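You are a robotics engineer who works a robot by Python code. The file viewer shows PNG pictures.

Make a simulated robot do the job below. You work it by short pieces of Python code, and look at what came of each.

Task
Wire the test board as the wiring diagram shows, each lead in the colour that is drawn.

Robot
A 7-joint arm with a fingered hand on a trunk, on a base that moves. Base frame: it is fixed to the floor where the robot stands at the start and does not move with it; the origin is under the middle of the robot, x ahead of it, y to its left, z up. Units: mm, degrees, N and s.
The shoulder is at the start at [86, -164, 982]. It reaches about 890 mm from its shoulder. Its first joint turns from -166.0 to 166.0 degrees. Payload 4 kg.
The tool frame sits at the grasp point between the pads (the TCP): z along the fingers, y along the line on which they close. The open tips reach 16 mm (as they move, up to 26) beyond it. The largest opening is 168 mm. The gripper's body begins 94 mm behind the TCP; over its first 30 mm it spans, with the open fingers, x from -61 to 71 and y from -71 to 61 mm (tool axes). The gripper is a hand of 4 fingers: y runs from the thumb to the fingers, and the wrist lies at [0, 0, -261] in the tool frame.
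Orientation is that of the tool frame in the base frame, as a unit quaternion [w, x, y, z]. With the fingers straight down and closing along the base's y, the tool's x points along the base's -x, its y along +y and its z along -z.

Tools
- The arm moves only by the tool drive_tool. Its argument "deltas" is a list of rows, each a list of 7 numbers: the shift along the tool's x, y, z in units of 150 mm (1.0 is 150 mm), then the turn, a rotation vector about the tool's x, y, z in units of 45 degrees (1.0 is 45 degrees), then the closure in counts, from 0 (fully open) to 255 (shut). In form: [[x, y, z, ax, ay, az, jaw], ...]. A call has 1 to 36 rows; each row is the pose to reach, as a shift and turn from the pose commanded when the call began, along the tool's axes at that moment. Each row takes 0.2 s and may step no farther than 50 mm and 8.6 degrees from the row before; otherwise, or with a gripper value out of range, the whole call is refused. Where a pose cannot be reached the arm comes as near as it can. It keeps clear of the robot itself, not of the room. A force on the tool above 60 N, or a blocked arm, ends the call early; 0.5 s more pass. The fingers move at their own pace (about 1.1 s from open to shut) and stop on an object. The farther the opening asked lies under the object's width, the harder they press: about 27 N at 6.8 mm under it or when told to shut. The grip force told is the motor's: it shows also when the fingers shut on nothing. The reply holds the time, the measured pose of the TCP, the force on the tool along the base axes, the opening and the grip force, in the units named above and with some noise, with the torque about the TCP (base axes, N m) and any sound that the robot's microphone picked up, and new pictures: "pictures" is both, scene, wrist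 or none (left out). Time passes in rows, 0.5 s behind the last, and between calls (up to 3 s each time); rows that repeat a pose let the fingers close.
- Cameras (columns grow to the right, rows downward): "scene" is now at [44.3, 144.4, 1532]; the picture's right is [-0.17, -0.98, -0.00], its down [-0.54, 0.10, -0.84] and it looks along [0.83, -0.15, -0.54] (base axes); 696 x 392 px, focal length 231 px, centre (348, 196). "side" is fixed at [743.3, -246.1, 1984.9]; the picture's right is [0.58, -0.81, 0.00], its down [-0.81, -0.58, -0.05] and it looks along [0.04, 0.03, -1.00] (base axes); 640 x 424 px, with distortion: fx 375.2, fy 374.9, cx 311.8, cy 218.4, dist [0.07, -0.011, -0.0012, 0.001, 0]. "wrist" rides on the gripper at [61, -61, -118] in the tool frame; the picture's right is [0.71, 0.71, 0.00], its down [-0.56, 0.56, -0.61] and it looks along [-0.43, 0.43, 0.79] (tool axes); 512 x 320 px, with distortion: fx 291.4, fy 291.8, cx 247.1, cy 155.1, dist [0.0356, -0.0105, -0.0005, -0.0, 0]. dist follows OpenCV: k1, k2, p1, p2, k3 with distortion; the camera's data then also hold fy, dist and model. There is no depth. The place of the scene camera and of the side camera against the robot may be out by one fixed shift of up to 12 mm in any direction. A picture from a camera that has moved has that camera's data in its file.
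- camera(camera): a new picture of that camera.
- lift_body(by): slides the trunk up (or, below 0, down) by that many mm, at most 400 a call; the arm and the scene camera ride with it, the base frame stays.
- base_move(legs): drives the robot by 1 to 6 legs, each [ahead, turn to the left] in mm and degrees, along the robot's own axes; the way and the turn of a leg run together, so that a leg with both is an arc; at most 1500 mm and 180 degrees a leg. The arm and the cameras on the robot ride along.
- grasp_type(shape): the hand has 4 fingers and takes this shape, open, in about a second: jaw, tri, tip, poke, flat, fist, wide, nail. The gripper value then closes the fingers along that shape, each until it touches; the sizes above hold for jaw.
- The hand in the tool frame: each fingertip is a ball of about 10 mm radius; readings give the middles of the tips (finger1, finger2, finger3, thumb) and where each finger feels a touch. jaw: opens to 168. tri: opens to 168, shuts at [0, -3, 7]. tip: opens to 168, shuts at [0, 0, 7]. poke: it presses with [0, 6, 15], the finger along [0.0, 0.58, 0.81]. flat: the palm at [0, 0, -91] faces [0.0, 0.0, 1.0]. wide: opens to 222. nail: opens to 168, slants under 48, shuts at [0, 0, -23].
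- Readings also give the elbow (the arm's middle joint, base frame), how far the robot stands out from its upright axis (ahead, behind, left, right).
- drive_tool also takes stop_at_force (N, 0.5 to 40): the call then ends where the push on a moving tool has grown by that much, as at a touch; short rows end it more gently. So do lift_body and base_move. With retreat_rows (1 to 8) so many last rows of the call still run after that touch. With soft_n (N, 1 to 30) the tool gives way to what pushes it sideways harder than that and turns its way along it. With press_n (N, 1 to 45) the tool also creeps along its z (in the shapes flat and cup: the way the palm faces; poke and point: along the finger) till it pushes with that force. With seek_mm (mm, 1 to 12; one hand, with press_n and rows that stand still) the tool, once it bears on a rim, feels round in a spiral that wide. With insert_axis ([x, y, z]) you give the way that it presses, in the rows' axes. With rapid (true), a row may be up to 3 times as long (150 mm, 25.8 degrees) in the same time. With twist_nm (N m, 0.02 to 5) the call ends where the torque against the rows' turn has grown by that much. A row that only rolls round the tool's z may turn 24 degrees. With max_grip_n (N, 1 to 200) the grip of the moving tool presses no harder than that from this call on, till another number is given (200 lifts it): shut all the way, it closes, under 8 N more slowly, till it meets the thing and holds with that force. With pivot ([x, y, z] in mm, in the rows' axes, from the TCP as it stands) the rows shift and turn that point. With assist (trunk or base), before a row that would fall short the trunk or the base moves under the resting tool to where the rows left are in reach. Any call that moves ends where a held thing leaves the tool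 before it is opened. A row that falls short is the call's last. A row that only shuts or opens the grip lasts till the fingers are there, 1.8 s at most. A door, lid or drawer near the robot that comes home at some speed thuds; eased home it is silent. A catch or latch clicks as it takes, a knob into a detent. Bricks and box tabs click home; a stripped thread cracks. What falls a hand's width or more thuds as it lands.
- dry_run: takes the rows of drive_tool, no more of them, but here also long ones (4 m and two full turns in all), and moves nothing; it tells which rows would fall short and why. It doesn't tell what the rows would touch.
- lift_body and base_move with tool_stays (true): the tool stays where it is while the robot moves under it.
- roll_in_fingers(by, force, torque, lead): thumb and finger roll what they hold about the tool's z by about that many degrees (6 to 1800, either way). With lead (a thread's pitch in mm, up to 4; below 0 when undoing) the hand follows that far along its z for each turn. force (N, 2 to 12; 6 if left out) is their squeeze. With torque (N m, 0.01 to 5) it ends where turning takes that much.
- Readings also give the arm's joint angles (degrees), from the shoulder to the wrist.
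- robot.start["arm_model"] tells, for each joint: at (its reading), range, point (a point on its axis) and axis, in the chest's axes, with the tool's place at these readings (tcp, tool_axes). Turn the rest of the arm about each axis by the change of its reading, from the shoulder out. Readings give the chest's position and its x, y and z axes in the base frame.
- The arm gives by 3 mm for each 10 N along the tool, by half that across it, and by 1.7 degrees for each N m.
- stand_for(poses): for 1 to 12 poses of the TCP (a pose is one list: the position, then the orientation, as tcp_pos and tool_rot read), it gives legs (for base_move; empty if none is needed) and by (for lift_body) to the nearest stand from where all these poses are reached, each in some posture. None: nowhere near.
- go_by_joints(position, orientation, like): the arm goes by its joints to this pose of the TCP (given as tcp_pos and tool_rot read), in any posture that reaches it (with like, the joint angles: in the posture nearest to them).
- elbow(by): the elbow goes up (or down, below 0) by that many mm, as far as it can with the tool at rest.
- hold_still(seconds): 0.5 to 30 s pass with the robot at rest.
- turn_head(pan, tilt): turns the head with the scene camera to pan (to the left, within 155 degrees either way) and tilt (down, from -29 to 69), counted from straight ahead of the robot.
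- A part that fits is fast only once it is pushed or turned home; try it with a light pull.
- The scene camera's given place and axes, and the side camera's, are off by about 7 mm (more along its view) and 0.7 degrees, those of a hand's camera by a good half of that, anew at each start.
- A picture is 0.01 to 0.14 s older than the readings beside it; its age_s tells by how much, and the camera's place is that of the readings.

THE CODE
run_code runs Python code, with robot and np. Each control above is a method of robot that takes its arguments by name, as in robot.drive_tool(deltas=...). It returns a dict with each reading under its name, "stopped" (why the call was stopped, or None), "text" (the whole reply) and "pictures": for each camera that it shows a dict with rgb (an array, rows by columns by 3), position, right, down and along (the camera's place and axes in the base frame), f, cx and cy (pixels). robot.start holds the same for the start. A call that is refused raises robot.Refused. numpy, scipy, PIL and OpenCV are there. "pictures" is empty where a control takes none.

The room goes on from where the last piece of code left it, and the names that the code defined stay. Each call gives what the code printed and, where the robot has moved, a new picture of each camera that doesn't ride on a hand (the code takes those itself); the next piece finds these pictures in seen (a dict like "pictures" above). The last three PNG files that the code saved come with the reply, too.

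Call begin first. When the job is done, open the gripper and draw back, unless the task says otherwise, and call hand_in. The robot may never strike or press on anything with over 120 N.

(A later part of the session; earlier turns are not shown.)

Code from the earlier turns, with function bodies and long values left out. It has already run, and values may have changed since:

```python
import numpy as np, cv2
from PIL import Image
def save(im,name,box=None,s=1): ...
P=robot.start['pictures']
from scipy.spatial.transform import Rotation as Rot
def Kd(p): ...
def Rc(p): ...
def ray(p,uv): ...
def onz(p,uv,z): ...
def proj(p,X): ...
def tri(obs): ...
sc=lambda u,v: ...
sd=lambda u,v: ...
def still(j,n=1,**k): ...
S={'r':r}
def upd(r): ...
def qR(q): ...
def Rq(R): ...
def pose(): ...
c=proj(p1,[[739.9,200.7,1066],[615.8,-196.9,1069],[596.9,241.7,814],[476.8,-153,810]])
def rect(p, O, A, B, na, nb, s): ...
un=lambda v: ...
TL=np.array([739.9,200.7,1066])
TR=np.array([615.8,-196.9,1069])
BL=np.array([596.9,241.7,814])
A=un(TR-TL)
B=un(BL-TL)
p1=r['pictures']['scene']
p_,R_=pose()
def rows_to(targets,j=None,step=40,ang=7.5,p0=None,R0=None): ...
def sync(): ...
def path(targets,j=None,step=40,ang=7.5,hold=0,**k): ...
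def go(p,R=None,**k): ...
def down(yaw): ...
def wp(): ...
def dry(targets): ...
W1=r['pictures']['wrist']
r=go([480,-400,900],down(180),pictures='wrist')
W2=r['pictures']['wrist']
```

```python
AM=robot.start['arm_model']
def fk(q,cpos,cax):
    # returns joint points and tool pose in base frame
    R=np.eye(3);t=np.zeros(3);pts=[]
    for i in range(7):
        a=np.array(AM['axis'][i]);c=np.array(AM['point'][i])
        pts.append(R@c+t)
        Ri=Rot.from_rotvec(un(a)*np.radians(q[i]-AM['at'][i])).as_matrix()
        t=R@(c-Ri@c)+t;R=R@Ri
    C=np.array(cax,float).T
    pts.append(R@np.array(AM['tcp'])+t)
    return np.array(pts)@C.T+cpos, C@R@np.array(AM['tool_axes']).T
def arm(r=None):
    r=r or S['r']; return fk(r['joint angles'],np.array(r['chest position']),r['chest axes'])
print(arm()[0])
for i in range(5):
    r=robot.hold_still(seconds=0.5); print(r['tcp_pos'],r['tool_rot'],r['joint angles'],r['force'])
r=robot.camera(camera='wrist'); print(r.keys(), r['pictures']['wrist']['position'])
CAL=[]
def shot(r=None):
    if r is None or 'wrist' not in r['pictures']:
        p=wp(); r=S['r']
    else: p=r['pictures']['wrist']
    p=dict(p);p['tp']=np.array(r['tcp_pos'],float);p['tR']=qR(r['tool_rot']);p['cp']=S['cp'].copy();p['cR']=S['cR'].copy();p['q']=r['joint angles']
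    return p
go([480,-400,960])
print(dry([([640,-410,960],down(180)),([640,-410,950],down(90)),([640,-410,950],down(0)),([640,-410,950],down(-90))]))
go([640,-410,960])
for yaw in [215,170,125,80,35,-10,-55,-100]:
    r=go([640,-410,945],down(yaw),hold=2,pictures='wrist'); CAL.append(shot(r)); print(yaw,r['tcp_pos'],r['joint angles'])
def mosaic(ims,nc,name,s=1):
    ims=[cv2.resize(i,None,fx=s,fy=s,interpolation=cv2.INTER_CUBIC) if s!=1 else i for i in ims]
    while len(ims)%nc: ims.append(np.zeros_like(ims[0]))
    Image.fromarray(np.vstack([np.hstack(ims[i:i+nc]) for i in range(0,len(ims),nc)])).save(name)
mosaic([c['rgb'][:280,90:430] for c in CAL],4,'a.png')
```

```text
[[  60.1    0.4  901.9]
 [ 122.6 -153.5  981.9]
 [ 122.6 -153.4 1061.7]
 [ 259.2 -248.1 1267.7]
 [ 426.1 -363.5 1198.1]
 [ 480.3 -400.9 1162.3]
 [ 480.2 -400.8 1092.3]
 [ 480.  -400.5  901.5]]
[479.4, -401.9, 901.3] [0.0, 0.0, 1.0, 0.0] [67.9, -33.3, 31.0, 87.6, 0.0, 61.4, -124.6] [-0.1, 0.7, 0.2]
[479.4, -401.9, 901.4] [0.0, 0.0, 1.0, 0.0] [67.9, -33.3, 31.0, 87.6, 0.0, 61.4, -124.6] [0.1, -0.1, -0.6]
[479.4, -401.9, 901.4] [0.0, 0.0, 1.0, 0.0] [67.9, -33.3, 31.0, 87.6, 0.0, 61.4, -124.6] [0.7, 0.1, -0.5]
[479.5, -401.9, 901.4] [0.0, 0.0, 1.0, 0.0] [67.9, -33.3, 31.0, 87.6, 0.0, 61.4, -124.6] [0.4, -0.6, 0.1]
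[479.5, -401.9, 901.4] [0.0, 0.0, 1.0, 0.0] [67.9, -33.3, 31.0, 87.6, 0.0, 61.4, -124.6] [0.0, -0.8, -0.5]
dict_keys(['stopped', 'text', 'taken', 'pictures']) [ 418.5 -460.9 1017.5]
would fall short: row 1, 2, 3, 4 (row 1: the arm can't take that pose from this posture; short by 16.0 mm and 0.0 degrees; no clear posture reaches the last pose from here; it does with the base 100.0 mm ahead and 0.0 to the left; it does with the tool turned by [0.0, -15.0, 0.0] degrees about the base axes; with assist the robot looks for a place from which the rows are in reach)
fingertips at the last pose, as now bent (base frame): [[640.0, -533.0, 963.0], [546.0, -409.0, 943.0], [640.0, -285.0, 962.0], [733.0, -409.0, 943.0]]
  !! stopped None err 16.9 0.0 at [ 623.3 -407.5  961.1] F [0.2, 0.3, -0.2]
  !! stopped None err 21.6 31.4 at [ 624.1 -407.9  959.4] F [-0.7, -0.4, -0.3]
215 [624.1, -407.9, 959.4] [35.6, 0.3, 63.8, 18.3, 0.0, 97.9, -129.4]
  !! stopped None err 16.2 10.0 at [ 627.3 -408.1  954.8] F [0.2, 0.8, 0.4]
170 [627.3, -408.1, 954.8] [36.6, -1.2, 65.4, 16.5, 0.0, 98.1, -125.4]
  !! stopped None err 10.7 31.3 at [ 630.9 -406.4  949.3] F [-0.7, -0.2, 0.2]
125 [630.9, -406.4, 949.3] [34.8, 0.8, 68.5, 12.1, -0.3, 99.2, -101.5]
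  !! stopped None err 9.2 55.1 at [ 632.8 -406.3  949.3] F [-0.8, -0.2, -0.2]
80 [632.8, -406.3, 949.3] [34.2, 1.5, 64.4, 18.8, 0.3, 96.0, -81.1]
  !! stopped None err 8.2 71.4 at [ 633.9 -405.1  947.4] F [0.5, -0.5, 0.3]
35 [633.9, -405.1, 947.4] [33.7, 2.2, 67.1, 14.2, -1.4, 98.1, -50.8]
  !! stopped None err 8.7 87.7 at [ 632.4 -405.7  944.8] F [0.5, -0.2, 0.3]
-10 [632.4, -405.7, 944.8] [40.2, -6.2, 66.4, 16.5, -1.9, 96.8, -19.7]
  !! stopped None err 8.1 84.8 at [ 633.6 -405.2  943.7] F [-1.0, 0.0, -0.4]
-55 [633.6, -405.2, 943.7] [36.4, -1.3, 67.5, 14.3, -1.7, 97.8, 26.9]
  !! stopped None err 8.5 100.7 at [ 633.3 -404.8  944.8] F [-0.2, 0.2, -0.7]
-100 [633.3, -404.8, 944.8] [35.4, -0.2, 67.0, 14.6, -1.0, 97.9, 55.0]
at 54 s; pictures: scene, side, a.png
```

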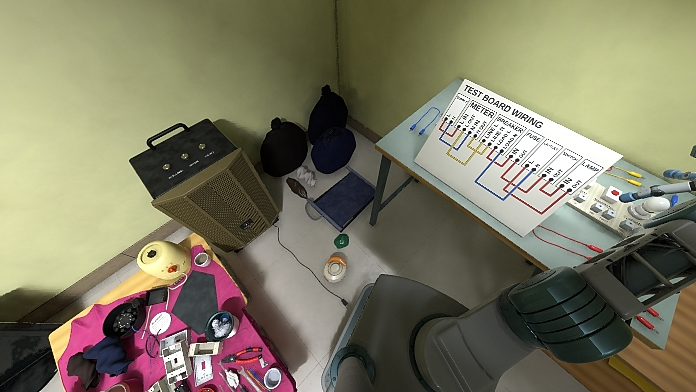

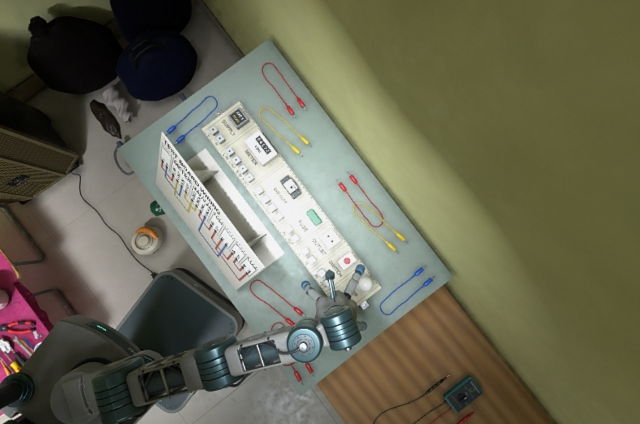

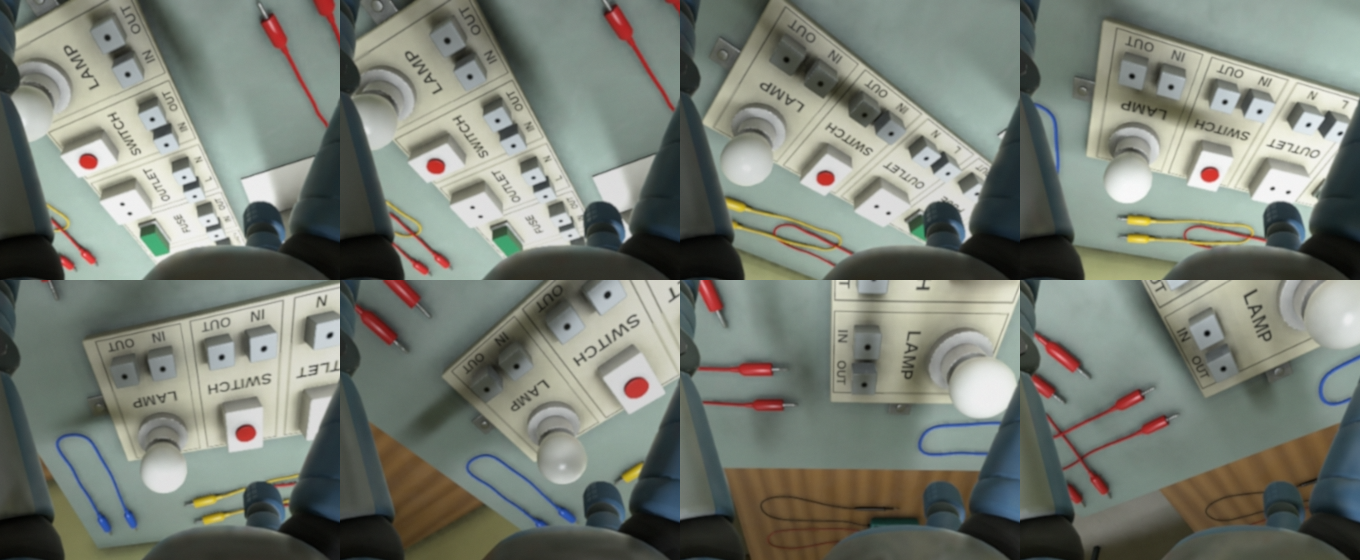

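```python
from scipy.optimize import least_squares
def dark(im,uv,rad=4):
    g=cv2.GaussianBlur(im.astype(np.float32).mean(2),(0,0),0.7)
    u,v=int(round(uv[0])),int(round(uv[1]))
    w=g[v-rad:v+rad+1,u-rad:u+rad+1]
    bh=(cv2.morphologyEx(g,cv2.MORPH_CLOSE,cv2.getStructuringElement(cv2.MORPH_ELLIPSE,(9,9)))-g)
    w=bh[v-rad:v+rad+1,u-rad:u+rad+1]
    iy,ix=np.unravel_index(w.argmax(),w.shape);u+=ix-rad;v+=iy-rad
    w=bh[v-4:v+5,u-4:u+5];w=np.clip(w-0.4*w[4,4],0,None)
    yy,xx=np.mgrid[-4:5,-4:5];w=w*(xx*xx+yy*yy<=14)
    return np.array([u+(w*xx).sum()/w.sum(),v+(w*yy).sum()/w.sum()])
m={0:{18:(108,37),17:(128,74),16:(152,117),15:(166,144),14:(182,175)},
1:{18:(449,41),17:(469,77),16:(494,118),15:(509,144),14:(527,174)},
2:{18:(785,59),17:(816,82),16:(861,112),15:(887,130),14:(923,155)},
3:{18:(1131,76),17:(1170,87),16:(1224,101),15:(1257,110),14:(1303,121)},
4:{18:(124,376),17:(161,369),16:(218,356),15:(259,348),14:(321,334)},
5:{18:(487,386),17:(517,365),16:(567,326),15:(607,295)},
6:{18:(864,384),17:(868,346)},7:{18:(1222,368),17:(1207,333)}}
OBS=[]
for i,d in m.items():
    for k,(u,v) in d.items():
        uv=dark(CAL[i]['rgb'],(u-340*(i%4)+90,v-280*(i//4)),3);OBS.append((CAL[i],k,uv))
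# nominal mount
Ts=[c['tR'].T@(c['position']-c['tp']) for c in CAL];Rs=[c['tR'].T@Rc(c) for c in CAL]
print(np.array(Ts))
T0=np.mean(Ts,0);R0c=Rot.from_matrix(Rs).mean().as_matrix()
MOUNT={'x':np.zeros(6)}
def cam(c,x=None):
    x=MOUNT['x'] if x is None else x
    p=dict(c);R=c['tR']@R0c@Rot.from_rotvec(np.radians(x[3:6])).as_matrix()
    p['position']=c['tp']+c['tR']@(T0+x[:3]);p['right'],p['down'],p['along']=R.T;return p
def bundle(OBS,fit=True):
    ks=sorted({o[1] for o in OBS},key=str)
    X0=[tri([(cam(c),uv) for c,k,uv in OBS if k==kk])[0] for kk in ks]
    def f(x):
        X=x[6:].reshape(-1,3)
        return np.concatenate([proj(cam(c,x[:6]),X[ks.index(k)])[0]-uv for c,k,uv in OBS]+[x[:3]/4*.3,x[3:6]/.4*.3])
    s=least_squares(f,np.r_[MOUNT['x'],np.ravel(X0)])
    cov=np.linalg.inv(s.jac.T@s.jac)*np.mean(s.fun**2)
    print('rms',np.sqrt(np.mean(s.fun**2)),'max',abs(s.fun).max(),'mount',s.x[:6].round(2).tolist(),'sd',np.sqrt(np.diag(cov))[:9].round(2).tolist())
    return s.x[:6],dict(zip(ks,s.x[6:].reshape(-1,3)))
x,H=bundle(OBS);MOUNT['x']=x
for k in H:print(k,H[k])
for uv in [(245,318),(185,268),(160,272),(178,412)]: print([onz(P['side'],uv,z) for z in (150,300)])
```

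```text
[[  61.4  -60.9 -116.4]
 [  61.3  -58.6 -116.8]
 [  61.   -59.9 -117.3]
 [  62.5  -61.2 -116.2]
 [  61.   -61.5 -116. ]
 [  62.6  -61.6 -118.8]
 [  60.9  -61.3 -118.7]
 [  61.6  -61.7 -117.7]]
rms 1.319497578294153 max 7.628149889125666 mount [11.41, -6.86, 2.52, 0.01, -0.54, -1.72] sd [8.98, 9.91, 16.91, 0.91, 1.3, 1.43, 10.89, 17.78, 41.28]
14 [ 708.9 -263.5  777.6]
15 [ 685.5 -322.5  792. ]
16 [ 675.1 -360.1  792.5]
17 [ 659.3 -415.6  794.7]
18 [ 649.1 -453.1  794.9]
[array([ 243.6, -209.2,  150. ]), array([ 284.4, -212.2,  300. ])]
[array([268.7, 166.9, 150. ]), array([307.5, 133.2, 300. ])]
[array([184.9, 252.1, 150. ]), array([230.6, 211.4, 300. ])]
[array([-280.1, -210.3,  150. ]), array([-196.4, -213.2,  300. ])]
at 54 s; pictures: none, as the robot has not moved
```

```python
for c,k,uv in OBS: print([i for i in range(8) if CAL[i] is c],k,uv,proj(cam(c),H[k])[0]-uv)
for c in CAL:
    pts,R=fk(c['q'],np.array(S['r']['chest position']),S['r']['chest axes'])
    print(c['tp'],pts[-1]-c['tp'],c['position']-c['tR']@[61,-61,-118]-c['tp'],np.degrees(Rot.from_matrix(R.T@c['tR']).as_rotvec()).round(2).tolist(),np.degrees(Rot.from_matrix((c['tR']@R0c).T@Rc(c)).as_rotvec()).round(2).tolist(),c['age_s'])
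print(robot.hold_still(seconds=1)['text'])
```

```text
[0] 18 [197.   37.3] [-0.1  0.5]
[0] 17 [217.2  74.1] [0.1 0.6]
[0] 16 [241.8 119. ] [0.  0.4]
[0] 15 [256.  144.7] [0.1 0.3]
[0] 14 [273.8 177. ] [-3.4 -2.1]
[1] 18 [196.8  40.3] [ 0.6 -0.1]
[1] 17 [219.4  76.4] [ 0.7 -0.2]
[1] 16 [247.1 120.3] [ 0.5 -0.3]
[1] 15 [263.  145.5] [ 0.5 -0.3]
[1] 14 [272.2 171.4] [7.6 3.3]
[2] 18 [196.1  59.3] [-0.1  0.6]
[2] 17 [230.   83.4] [-0.2  0.7]
[2] 16 [274.1 114.6] [-0.4  0.9]
[2] 15 [300.7 133.4] [-0.4  0.9]
[2] 14 [335.8 158.1] [-3.8 -0.1]
[3] 18 [201.6  75.8] [-0.5 -0.9]
[3] 17 [240.5  86.7] [-0.7 -0.8]
[3] 16 [294.5 101.6] [-0.6 -0.6]
[3] 15 [329.2 111.2] [-0.5 -0.5]
[3] 14 [377.7 124.5] [-2.7 -0.5]
[4] 18 [214.1  96.3] [-0.  -0.6]
[4] 17 [252.3  88.7] [-0.3 -0.3]
[4] 16 [311.2  76.9] [-0.2 -0.2]
[4] 15 [353.3  68.5] [-0.3 -0.1]
[4] 14 [416.4  56.3] [ 2.  -0.5]
[5] 18 [236.2 109.2] [0.1 0.1]
[5] 17 [265.9  86. ] [-0.1  0.2]
[5] 16 [316.6  46.2] [ 0.4 -0.1]
[5] 15 [357.   14.5] [ 0.3 -0.2]
[6] 18 [273.8 104.4] [0.7 0.6]
[6] 17 [277.2  66.9] [0.6 0.3]
[7] 18 [293.   88.5] [ 0.1 -0.1]
[7] 17 [276.7  53. ] [-0.2 -0.5]
[ 624.1 -407.9  959.4] [-0.1  1.6 -2.1] [-0.4  0.  -1.6] [0.11, 0.01, -0.05] [-0.12, 0.07, 0.06] 0.035
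[ 627.3 -408.1  954.8] [-0.7  2.  -3.5] [-0.3  2.4 -1.2] [-0.0, 0.01, 0.0] [0.05, -0.0, -0.05] 0.038
[ 630.9 -406.4  949.3] [ 0.1  1.5 -5.6] [ 0.4  1.  -0.7] [0.09, -0.08, -0.15] [0.01, 0.05, 0.1] 0.037
[ 632.8 -406.3  949.3] [-0.8  1.2  0.1] [-1.2  0.9 -1.8] [-0.04, 0.01, 0.02] [0.03, -0.07, -0.09] 0.036
[ 633.9 -405.1  947.4] [-1.3  0.5 -0.8] [-0.4 -0.1 -2. ] [0.06, 0.01, -0.07] [-0.02, 0.02, 0.08] 0.042
[ 632.4 -405.7  944.8] [-0.8  1.2 -2.9] [-0.2  1.7  0.8] [-0.06, 0.11, -0.07] [0.0, -0.12, -0.11] 0.018
[ 633.6 -405.2  943.7] [-0.8  0.4 -1.3] [-0.2  0.3  0.7] [0.14, -0.05, -0.11] [0.04, 0.05, 0.15] 0.047
[ 633.3 -404.8  944.8] [0.  1.4 0.8] [ 0.5  0.7 -0.3] [0.06, 0.01, 0.1] [0.0, 0.0, -0.14] 0.037
time_s: 54.8
tcp_pos: [633.5, -405.0, 944.3]
tool_rot: [0.003, 1.0, 0.008, 0.003]
force: [1.0, 0.6, 0.3]
mean force: [0.07, -0.33, -0.28]
wrist_torque: [0.02, 0.03, -0.02]
finger_gap: 168.0
grip_force: 0.1
shape: tip
fingertips: [[123.2, 0.0, -12.9], [-0.4, 93.2, 6.7], [-124.4, 1.1, -12.8], [-0.1, -93.0, 7.4]]
joint angles: [35.5, -0.2, 67.0, 14.6, -1.1, 97.9, 54.9]
elbow: [402.4, -244.5, 1127.3]
trunk travel left (down, up): [-545.0, 45.0]
robot x, y, heading: [4.0, -3.1, 0.1]
stands out: [771.0, 255.0, 267.0, 511.0]
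chest position: [-0.1, 0.7, 1059.4]
chest axes: [[1.0, 0.0, -0.0001], [0.0, 1.0, 0.0001], [0.0001, -0.0001, 1.0]]
head pan, tilt: [28.0, 59.9]
at 55 s; pictures: scene, side
```

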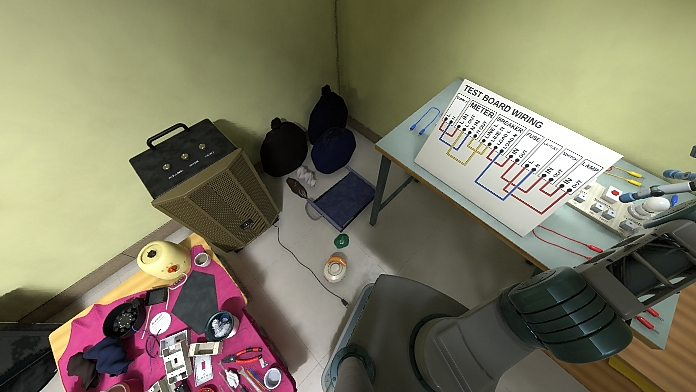

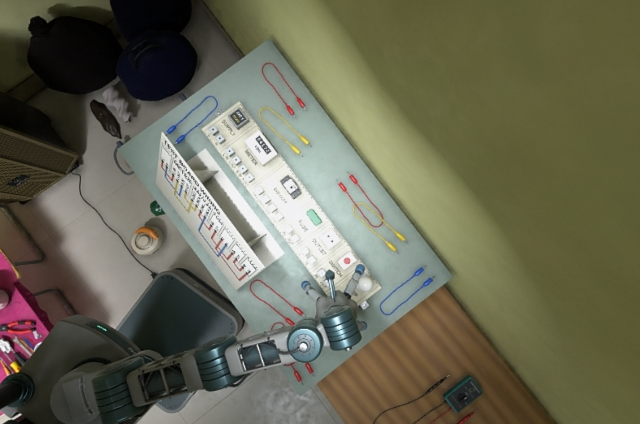

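```python
MOUNT['x']=np.zeros(6)
TH=np.radians(-17.3)
V=np.array([np.cos(TH),np.sin(TH),0]);U=np.array([np.sin(TH),-np.cos(TH),0]);Z=np.array([0,0,1.])
MT=np.stack([U,V,Z],1)
def B_(u,v,z): return MT@np.array([u,v,z],float)
def T_(p): return np.array(p,float)@MT
def topview(p,u0,u1,v0,v1,z,s,grid=50):
    im=rect(p,B_(u0,v1,z),U,-V,u1-u0,v1-v0,s).copy()
    if grid:
        for u in range(int(np.ceil(u0/grid))*grid,int(u1),grid):
            x=int((u-u0)*s);cv2.line(im,(x,0),(x,8),(255,255,0),1);cv2.putText(im,str(u),(x-12,20),0,.38,(255,255,0),1)
            for v in range(int(np.ceil(v0/grid))*grid,int(v1),grid): cv2.circle(im,(x,int((v1-v)*s)),1,(0,0,0),-1)
        for v in range(int(np.ceil(v0/grid))*grid,int(v1),grid):
            y=int((v1-v)*s);cv2.line(im,(0,y),(8,y),(255,255,0),1);cv2.putText(im,str(v),(10,y+4),0,.38,(255,255,0),1)
    return im
Image.fromarray(topview(P['side'],-620,440,420,1100,812,1.3)).save('a.png')
sync()
go([500,-400,1000]);go([330,-400,1000],down(90))
print(S['r']['joint angles'])
# aim camera at the trunk
def aim(campos,target,up=Z):
    a=un(np.array(target,float)-campos);rt=un(np.cross(a,up));dn=np.cross(a,rt)
    Rt=np.stack([rt,dn,a],1)@R0c.T
    return np.array(campos,float)-Rt@T0,Rt
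for cp_,tg in [([250,-520,950],[80,0,550]),([300,-480,980],[80,0,500])]:
    p_,R_=aim(cp_,tg); print(p_,R_[:,2].round(2).tolist(),R_[:,0].round(2).tolist(),dry([(p_,R_)]))
```

```text
!! stopped None err 3.5 0.3 at [ 326.6 -399.8  999. ] F [0.5, -0.9, 0.5]
[61.0, -7.2, -0.2, 110.0, 0.0, 70.5, -54.1]
[ 212.3 -406.2  867.2] [-0.31, 0.95, 0.03] [0.68, 0.2, 0.71] would fall short: row 2 (row 2: joint 6 at its end (1 is at the shoulder); short by 68.0 mm and 38.0 degrees; no clear posture reaches the last pose from here; it does with the tool turned by [-28.0, -9.0, 0.0] degrees about the base axes; with assist the robot looks for a place from which the rows are in reach)
fingertips at the last pose, as now bent (base frame): [[300.0, -395.0, 955.0], [271.0, -378.0, 802.0], [131.0, -443.0, 780.0], [148.0, -423.0, 934.0]]
[ 253.5 -379.8  884.9] [-0.42, 0.91, -0.08] [0.62, 0.34, 0.71] would fall short: row 1 (row 1: joint 6 at its end (1 is at the shoulder); short by 47.0 mm and 30.0 degrees; no clear posture reaches the last pose from here; it does with the tool turned by [-27.0, -13.0, 0.0] degrees about the base axes; with assist the robot looks for a place from which the rows are in reach)
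fingertips at the last pose, as now bent (base frame): [[335.0, -350.0, 974.0], [312.0, -351.0, 819.0], [180.0, -434.0, 800.0], [188.0, -398.0, 951.0]]
at 59 s; pictures: scene, side, a.png
```

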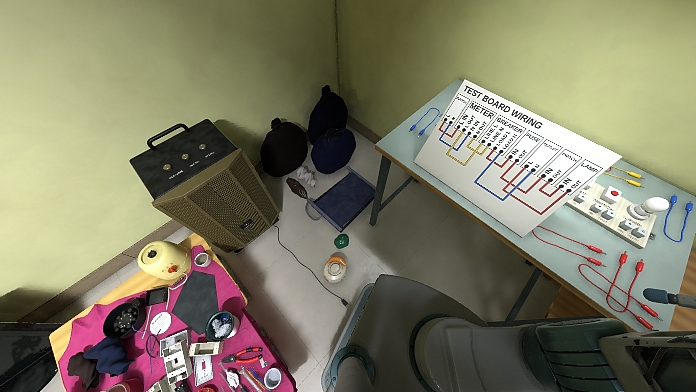

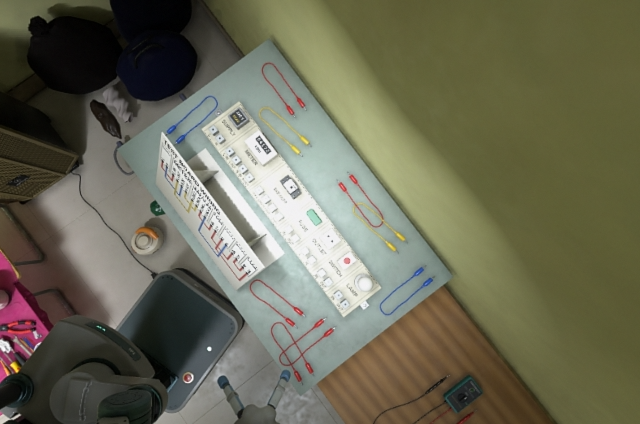

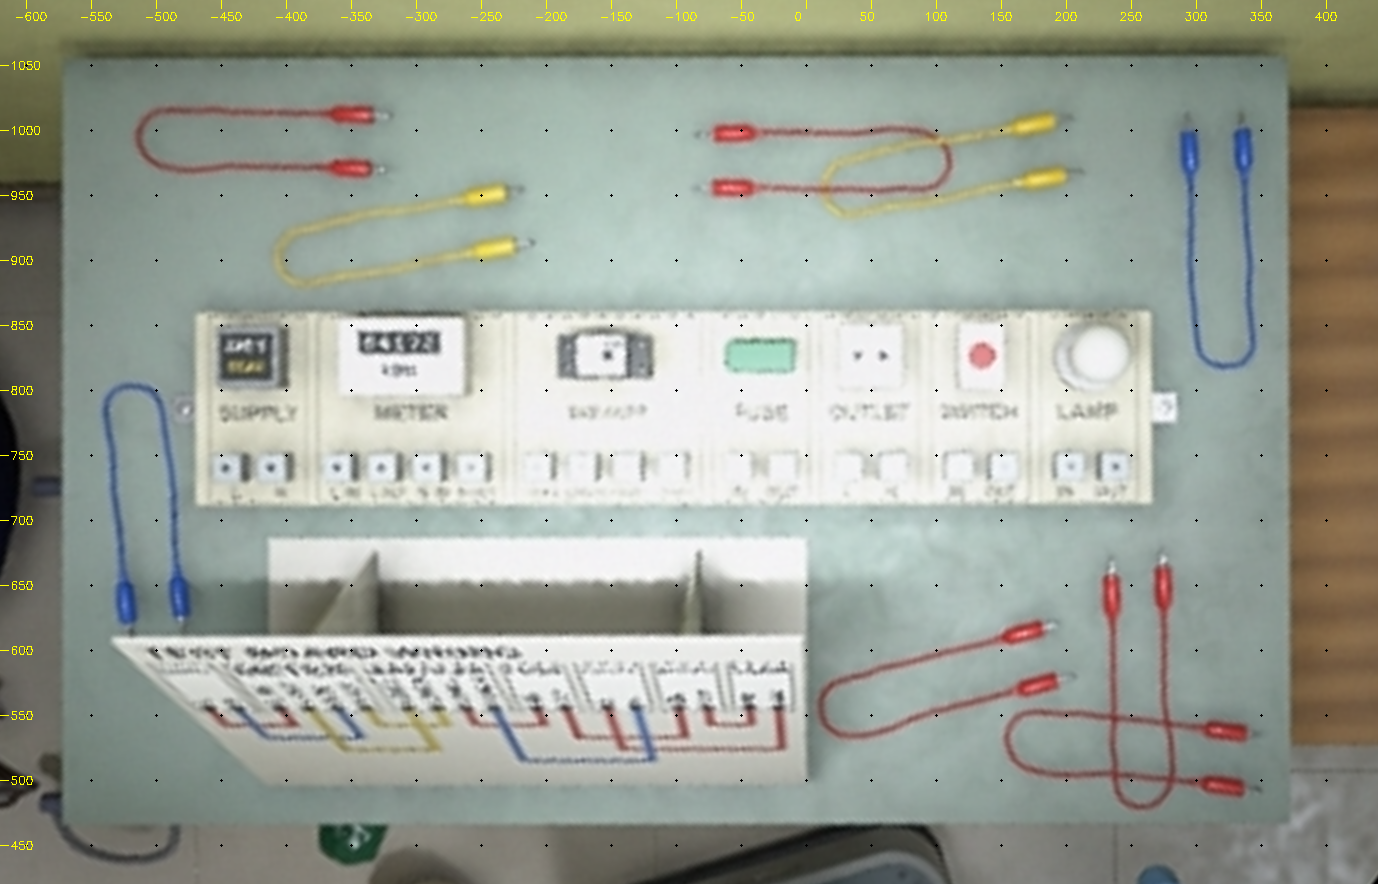

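```python
def rot(ax,deg): return Rot.from_rotvec(un(ax)*np.radians(deg)).as_matrix()
go([280,-470,1000],down(-90))
R_=rot([1,0.3,0],40)@down(-90); print(R_[:,2].round(2).tolist())
print(dry([([230,-420,1000],R_)]))
r=go([230,-420,1000],R_,pictures='wrist',hold=1); W3=shot(r); save(W3['rgb'],'a.png',None,2)
print(r['text'])
r=upd(robot.turn_head(pan=0,tilt=69)); SC1=r['pictures']['scene']; save(SC1['rgb'],'b.png',None,2)
```

```text
[-0.18, 0.62, -0.77]
every row is in reach
fingertips at the last pose, as now bent (base frame): [[224.0, -526.0, 934.0], [136.0, -423.0, 1013.0], [240.0, -331.0, 1087.0], [319.0, -411.0, 978.0]]
time_s: 66.5
tcp_pos: [229.4, -422.0, 1002.0]
tool_rot: [-0.162, 0.666, -0.662, -0.302]
force: [-0.3, -0.5, -0.1]
wrist_torque: [-0.02, 0.02, 0.02]
finger_gap: 168.0
grip_force: 0.1
shape: tip
fingertips: [[123.2, 0.0, -12.9], [-0.4, 93.2, 6.7], [-124.4, 1.1, -12.8], [-0.1, -93.0, 7.4]]
joint angles: [61.7, 10.3, 33.7, 74.9, 1.9, 111.5, 105.7]
elbow: [193.7, -311.3, 1259.0]
joints allow a turn about the tool's z of: [70.0, -280.0]
trunk travel left (down, up): [-545.0, 45.0]
robot x, y, heading: [4.0, -3.1, 0.1]
stands out: [335.0, 255.0, 267.0, 643.0]
chest position: [0.3, 0.6, 1061.8]
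chest axes: [[1.0, 0.0, -0.0001], [0.0, 1.0, 0.0], [0.0001, 0.0, 1.0]]
head pan, tilt: [28.0, 59.9]
at 68 s; pictures: scene, side, a.png, b.png
```

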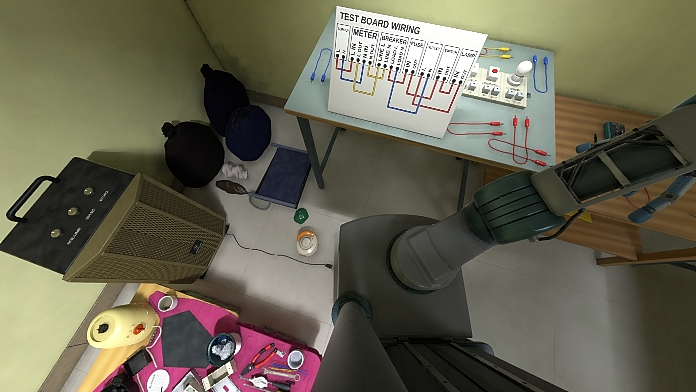

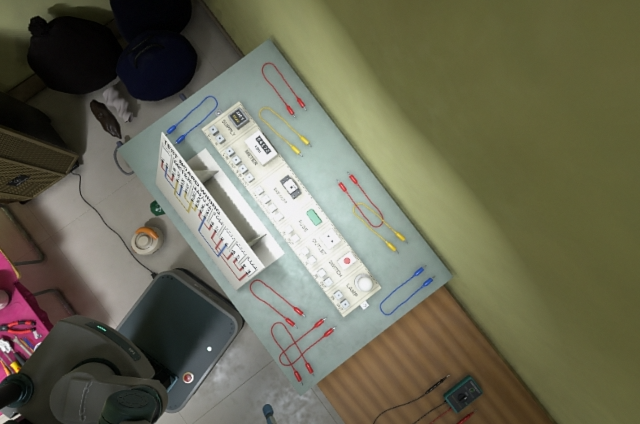

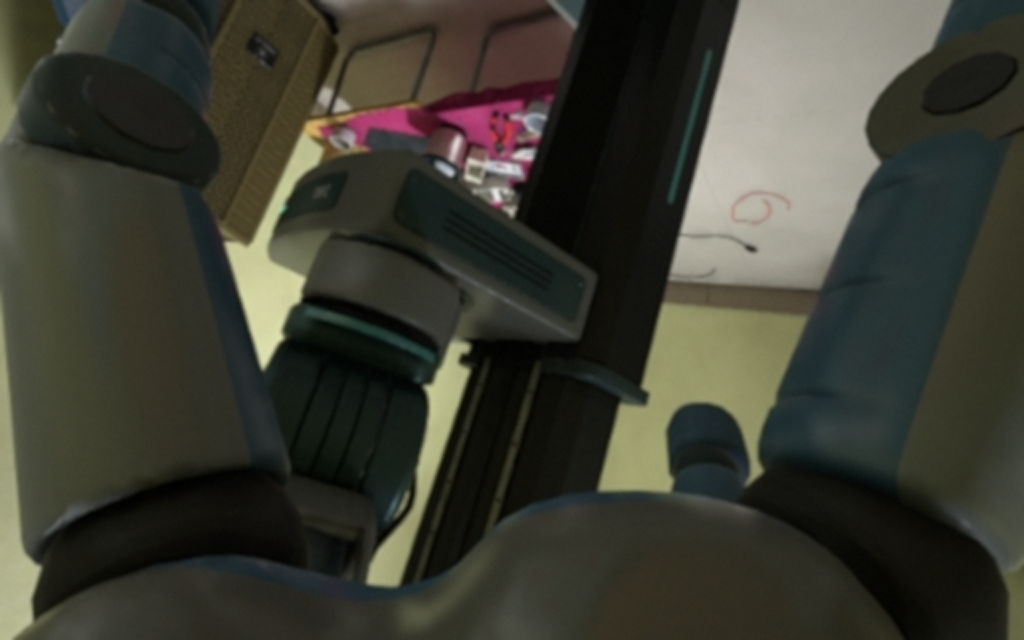

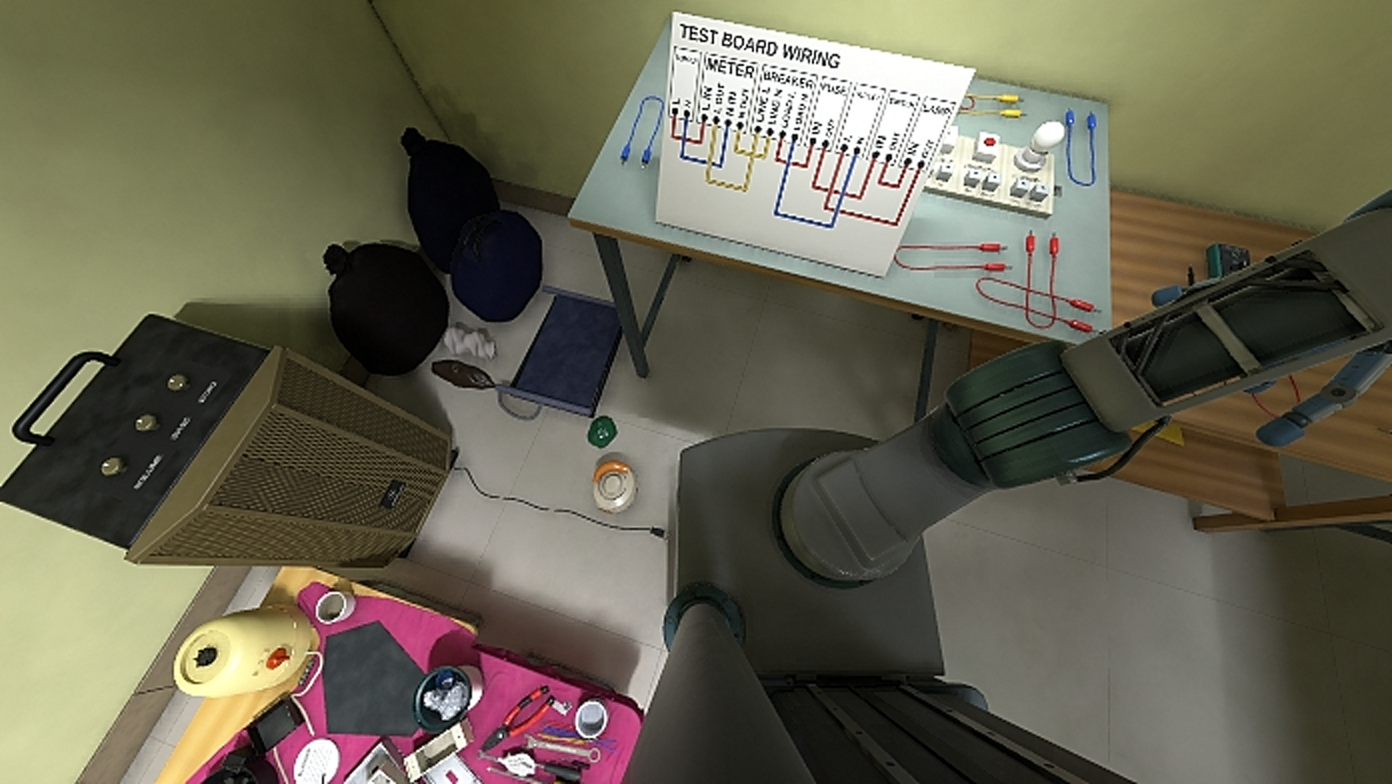

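```python
h=lambda u,v:(u/2-.25,v/2-.25)
X,e=tri([(SC1,h(943,675)),(W3,h(580,340))]);print('back right top',X,e)
def ony(p,uv,y):
    o,v=ray(p,uv); return o+v*(y-o[1])/v[1]
for n,uv in [('rf top',(393,215)),('rf bot',(408,165)),('rb top',(580,340)),('rb bot',(598,273))]: print(n,ony(W3,h(*uv),X[1]))
for uv in [(680,452),(770,430),(830,430),(870,440),(678,580)]: print(uv,onz(SC1,h(*uv),X[2]))
for n,uv in [('legFL',(643,376)),('green',(602,432)),('jar',(614,486)),('plug',(660,533)),('tray',(594,415)),('tray2',(620,320))]: print(n,T_(onz(SC1,h(*uv),0)))
for n,uv in [('baseFR',(243,320)),('baseFL',(172,270)),('baseF',(215,288))]: print(n,[onz(P['side'],uv,z) for z in (100,200,300)])
for n,uv in [('green',(157,208)),('jar',(146,240)),('plug',(154,275))]: print(n,T_(onz(P['side'],uv,30)))
# right front leg from first scene picture
print('legFR',T_(onz(P['scene'],(470,392),0)), 'top',T_(onz(P['scene'],(503,325),775)),'FL top',T_(onz(P['scene'],(271,296),775)))
```

```text
back right top [-101.9 -108.3  890. ] [0.1 0.1]
rf top [ 138.3 -108.3  875.6]
rf bot [ 142.3 -108.3  830.3]
rb top [-101.7 -108.3  890. ]
rb bot [ -99.7 -108.3  813.7]
(680, 452) [149.2 184.1 890. ]
(770, 430) [178.8  65.6 890. ]
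(830, 430) [178.7 -13.7 890. ]
(870, 440) [165.1 -64.7 890. ]
(678, 580) [ -4.8 184.7 890. ]
legFL [-523.1  508.     0. ]
green [-585.  277.    0.]
jar [-483.1  122.     0. ]
plug [-297.    29.7    0. ]
tray [-632.5  324.5    0. ]
tray2 [-678.3  692.9    0. ]
baseFR [array([ 216.5, -205.9,  100. ]), array([ 244.4, -208. ,  200. ]), array([ 272.4, -210.1,  300. ])]
baseFL [array([211.2, 224.1, 100. ]), array([239.4, 199.1, 200. ]), array([267.7, 174.2, 300. ])]
baseF [array([262.1,  -0.7, 100. ]), array([287.6, -13.7, 200. ]), array([313.1, -26.7, 300. ])]
green [-592.1  237.4   30. ]
jar [-491.7   96.4   30. ]
plug [-321.9   24.3   30. ]
legFR [429.7 537.2   0. ] top [295.9 459.4 775. ] FL top [-490.1  464.   775. ]
at 68 s; pictures: none, as the robot has not moved
```

```python
go([230,-420,1000],down(-90)); go([230,-420,1000],down(40))
r=upd(robot.lift_body(by=44)); sync(); print(r['tcp_pos'],r['chest position'])
r=upd(robot.turn_head(pan=-25,tilt=55))
r=upd(robot.base_move(legs=[[295,0]])); sync(); print(r['text'])
print(T_(arm()[0]))
```

```text
[230.1, -420.4, 1044.8] [0.1, -0.4, 1103.3]
time_s: 78.2
tcp_pos: [514.6, -423.5, 1043.7]
tool_rot: [-0.002, 0.94, 0.34, -0.001]
force: [0.3, 0.2, -0.4]
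wrist_torque: [0.01, 0.01, 0.01]
finger_gap: 168.0
grip_force: 0.0
shape: tip
fingertips: [[123.2, 0.0, -12.9], [-0.4, 93.2, 6.7], [-124.4, 1.1, -12.8], [-0.1, -93.0, 7.4]]
joint angles: [76.5, -13.4, -5.7, 115.3, 0.2, 70.6, -13.4]
elbow: [389.3, -171.5, 1365.4]
trunk travel left (down, up): [-588.0, 2.0]
robot x, y, heading: [288.1, -0.6, -0.1]
stands out: [341.0, 255.0, 267.0, 517.0]
chest position: [287.0, 0.5, 1103.7]
chest axes: [[1.0, -0.0043, 0.0003], [0.0043, 1.0, 0.0001], [-0.0003, -0.0001, 1.0]]
head pan, tilt: [-24.9, 55.0]
[[-103.5  331.2  944. ]
 [  39.5  415.7 1024. ]
 [  39.5  415.6 1103.8]
 [  46.5  422.3 1368.3]
 [ 198.6  569.  1331.2]
 [ 249.6  617.8 1306.2]
 [ 249.5  617.6 1236.2]
 [ 249.1  617.  1045.4]]
at 78 s; pictures: scene, side
```

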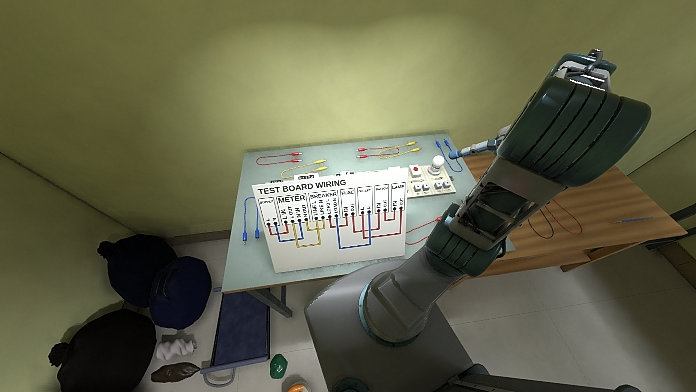

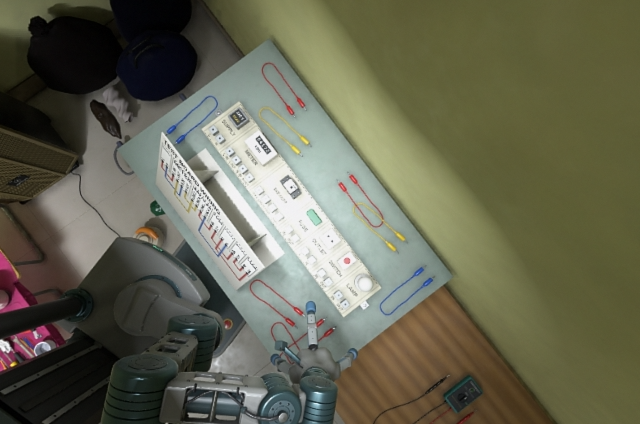

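```python
YO=np.degrees(np.arctan2(U[1],U[0]))
def D(psi): return down(psi+YO)
def psi_now():
    x=T_(S['cR'][:,0]); return np.degrees(np.arctan2(x[1],x[0]))
def segd(a,b,n=12): return a+(b-a)*np.linspace(0,1,n)[:,None]
def card_d(X):
    X=np.atleast_2d(X);a=np.array([498,805.]);b=np.array([648,1069.]);d=b-a
    t=np.clip(((X[:,1:]-a)@d)/(d@d),0,1);e=np.linalg.norm(X[:,1:]-a-t[:,None]*d,axis=1)
    du=np.maximum(0,np.maximum(-417-X[:,0],X[:,0]-4));return np.hypot(e,du)
def clear(r=None):
    p=T_(arm(r)[0])
    return dict(j2=round(card_d(segd(p[1]-[0,0,50],p[2])).min()-62),up=round(card_d(segd(p[2],p[3])).min()-50),fore=round(card_d(segd(p[3],p[5])).min()-48),hand=round(card_d(segd(p[5],p[6]+(p[7]-p[6])*.5)).min()-60))
class Short(Exception):pass
def mv(u,v,z,psi=None,R=None,chk=True,via=(),**k):
    if psi is not None:R=D(psi)
    tg=[(B_(*w[:3]),D(w[3]) if len(w)>3 else None) for w in via]+[(B_(u,v,z),R)]
    if chk:
        t=dry(tg)
        if not t.startswith('every row'): raise Short(t)
    r=path(tg,**k)
    if r['stopped'] and 'stop_at_force' not in k: raise Short(r['stopped'])
    return r
def here(): return T_(S['cp'])
print(psi_now(),here())
CAL=[]
for u,v,z,ps in [(200,660,1000,147),(210,720,950,147),(190,740,930,100),(230,760,930,50),(170,700,935,10),(190,740,1000,60),(220,730,940,190),(200,770,935,235),(220,730,935,280),(170,720,980,250)]:
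    try:
        r=mv(u,v,z,ps,hold=2,pictures='wrist')
    except Short as e:
        print(ps,e);continue
    c=shot(r);CAL.append(c);c['fk']=arm()[0][-1]
    print(ps,c['tp']-c['cp'],c['fk']-c['cp'],c['position']-c['tR']@[61,-61,-118]-c['cp'],r['joint angles'],clear())
mosaic([c['rgb'][:280,90:430] for c in CAL],4,'a.png')
```

```text
147.07039647559094 [ 251.3  617.3 1043.7]
  !! stopped None err 4.0 0.2 at [ 574.5 -386.1 1000.2] F [0.0, -0.1, 0.5]
147 [3.8 1.1 0.2] [ 2.4  2.2 -0.6] [3.  1.8 0.4] [68.7, -14.8, -4.2, 123.3, 0.0, 60.9, -3.8] {'j2': 79, 'up': 155, 'fore': 220, 'hand': 135}
  !! stopped None err 3.5 0.2 at [ 626.2 -413.   952.9] F [0.2, 0.5, -0.4]
147 [1.2 1.6 2.9] [1.7 3.  2.6] [2.3 1.7 3.9] [64.7, -13.5, 10.6, 115.9, -0.1, 53.6, -1.1] {'j2': 70, 'up': 146, 'fore': 199, 'hand': 156}
100 [0.1 1.2 0.2] [0.8 2.3 1.3] [1.5 1.7 0.6] [54.6, -2.9, 13.3, 117.2, -0.3, 49.6, 45.8] {'j2': 52, 'up': 128, 'fore': 177, 'hand': 146}
50 [1.5 1.5 1.8] [0.4 1.8 0.8] [0.4 1.3 2.3] [50.6, 5.9, 20.8, 106.4, 0.3, 52.8, 90.4] {'j2': 46, 'up': 122, 'fore': 195, 'hand': 190}
10 [0.2 1.6 1. ] [0.9 2.1 1.2] [-0.2  0.5  1. ] [42.3, 17.1, 5.3, 126.6, 0.2, 48.2, 127.2] {'j2': 36, 'up': 112, 'fore': 161, 'hand': 112}
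60 [0.3 0.1 1.5] [1.4 1.8 1.3] [2.  1.3 2.3] [50.3, 3.1, 6.7, 110.2, 0.4, 63.4, 83.3] {'j2': 45, 'up': 121, 'fore': 213, 'hand': 148}
190 [0.8 2.2 1.2] [0.2 2.5 1.2] [0.7 2.4 1.4] [70.7, -21.8, 15.4, 111.9, 0.3, 52.8, -42.2] {'j2': 83, 'up': 158, 'fore': 200, 'hand': 169}
  !! stopped None err 3.9 0.3 at [ 677.5 -417.1  936.9] F [0.5, -0.8, 0.9]
235 [1.8 2.8 1.9] [1.7 3.7 1.6] [1.8 2.7 0.2] [71.1, -28.3, 20.9, 104.9, 0.1, 54.4, -81.0] {'j2': 84, 'up': 159, 'fore': 190, 'hand': 168}
280 [1.3 0.9 1.9] [1.1 1.4 1.4] [0.  0.8 1.2] [80.1, -34.8, 18.5, 108.5, 0.0, 53.0, -128.5] {'j2': 106, 'up': 180, 'fore': 200, 'hand': 170}
  !! stopped None err 3.6 0.2 at [ 636.9 -373.1  981.5] F [0.1, -1.1, -0.4]
250 [0.  3.3 1.5] [1.3 4.2 1.9] [0.8 4.2 1. ] [76.4, -36.7, 6.5, 114.8, -0.1, 58.6, -92.8] {'j2': 97, 'up': 172, 'fore': 196, 'hand': 117}
at 97 s; pictures: scene, side, a.png
```

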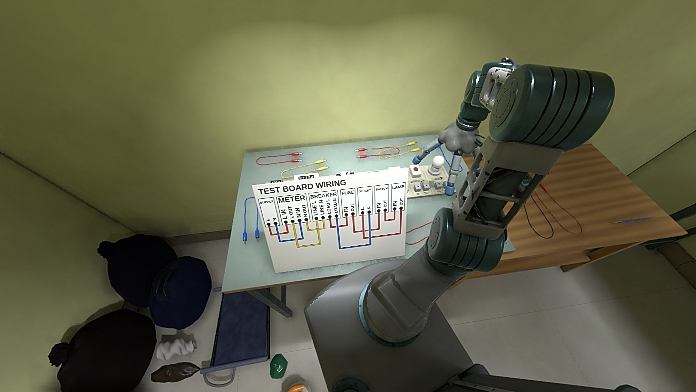

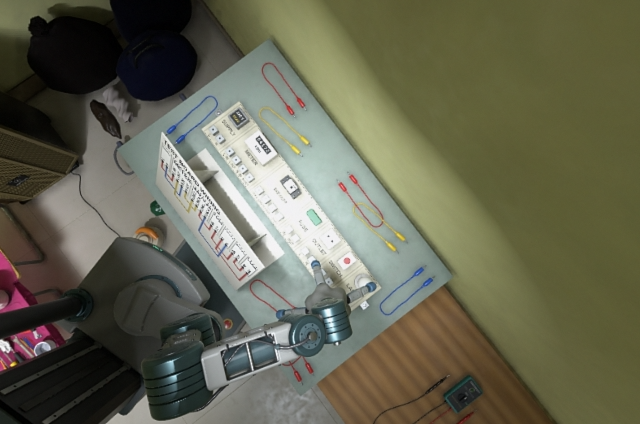

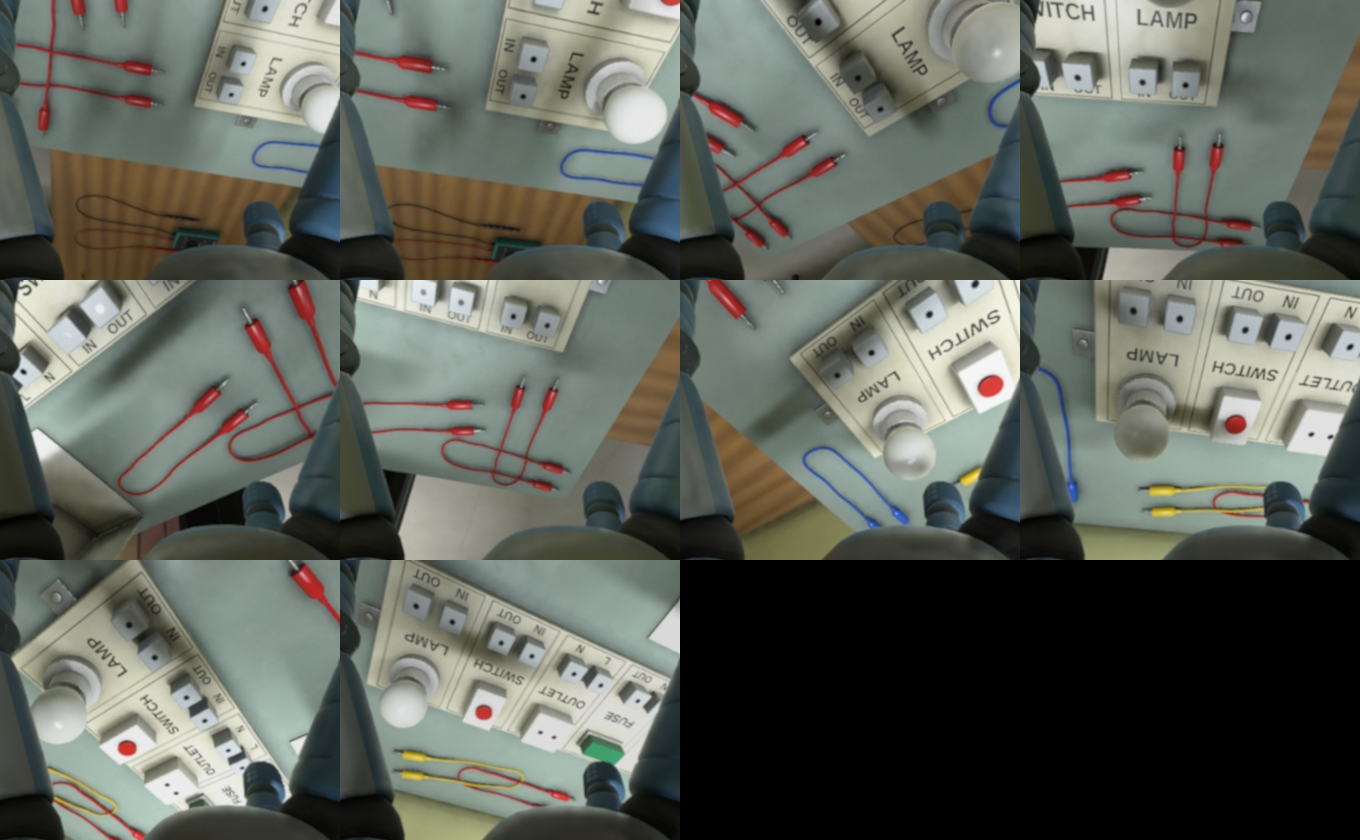

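```python
T0=np.array([61.3,-60.9,-117.6])
def fuse(c,r):
    pts,Rf=arm(r)
    Rm=Rot.from_matrix([c['tR'],Rf,Rc(c)@R0c.T]).mean().as_matrix()
    c['tp']=(c['tp']+pts[-1]+c['position']-Rm@T0)/3;c['tR']=Rm
for c in CAL: c['tp']=(c['tp']+c['fk']+c['position']-c['tR']@T0)/3
_shot=shot
def shot(r=None):
    c=_shot(r);fuse(c,r or S['r']);return cam(c)
m={0:{17:(243,63),18:(230,95),16:(264,9)},1:{17:(533,59),18:(522,96)},2:{16:(818,22),17:(857,78),18:(879,109)},3:{16:(1079,72),17:(1143,78),18:(1185,80)},
5:{15:(423,293),16:(461,302),17:(513,316),18:(547,326)},6:{16:(928,314),17:(871,352),18:(836,375)},7:{18:(1133,312),17:(1179,319),16:(1244,330),15:(1284,336),14:(1349,345)},
8:{18:(129,624),17:(154,657),16:(186,697),15:(203,719)},9:{18:(416,606),17:(452,620),16:(501,641),15:(531,656),14:(574,676)}}
OBS=[]
for i,d in m.items():
    for k,(u,v) in d.items():
        uv=dark(CAL[i]['rgb'],(u-340*(i%4)+90,v-280*(i//4)),2);OBS.append((CAL[i],k,uv))
x,H=bundle(OBS);MOUNT['x']=x
for k in H:print(k,T_(H[k]))
for c,k,uv in OBS: print([i for i in range(10) if CAL[i] is c],k,proj(cam(c),H[k])[0]-uv,end='; ')
Image.fromarray(np.hstack([topview(cam(CAL[1]),200,310,590,700,811,6,10),topview(cam(CAL[4]),120,230,540,650,811,6,10)])).save('a.png')
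```

```text
rms 0.29570853457528923 max 0.8131171927608136 mount [-0.7, -3.46, 2.1, -0.28, 0.22, 0.05] sd [0.41, 0.39, 3.86, 0.09, 0.09, 0.07, 1.0, 1.01, 4.31]
14 [ 65.7 747.1 829.1]
15 [116.6 747.3 830.3]
16 [150.2 748.  830. ]
17 [200.3 748.6 830.2]
18 [234.4 749.1 829.9]
[0] 17 [-0.3  0.1]; [0] 18 [-0.3 -0.1]; [0] 16 [-0.1  0.1]; [1] 17 [ 0.3 -0.2]; [1] 18 [ 0.2 -0.4]; [2] 16 [-0.3 -0.4]; [2] 17 [-0.4  0.1]; [2] 18 [-0.3  0. ]; [3] 16 [0.8 0.5]; [3] 17 [ 0.5 -0.2]; [3] 18 [0.4 0.3]; [5] 15 [ 0.4 -0.2]; [5] 16 [-0.1 -0.5]; [5] 17 [ 0.1 -0.1]; [5] 18 [ 0.2 -0.3]; [6] 16 [-0.3  0. ]; [6] 17 [-0.4 -0. ]; [6] 18 [-0.3 -0. ]; [7] 18 [ 0.1 -0.4]; [7] 17 [ 0.2 -0.2]; [7] 16 [ 0.3 -0.1]; [7] 15 [ 0.5 -0.4]; [7] 14 [-0.1 -0.2]; [8] 18 [-0.5  0.7]; [8] 17 [-0.3  0.6]; [8] 16 [-0.3  0.4]; [8] 15 [-0.3  0.2]; [9] 18 [0.1 0.1]; [9] 17 [0.1 0.1]; [9] 16 [0.1 0.3]; [9] 15 [-0.1  0.1]; [9] 14 [0.  0.2];
at 97 s; pictures: a.png
```

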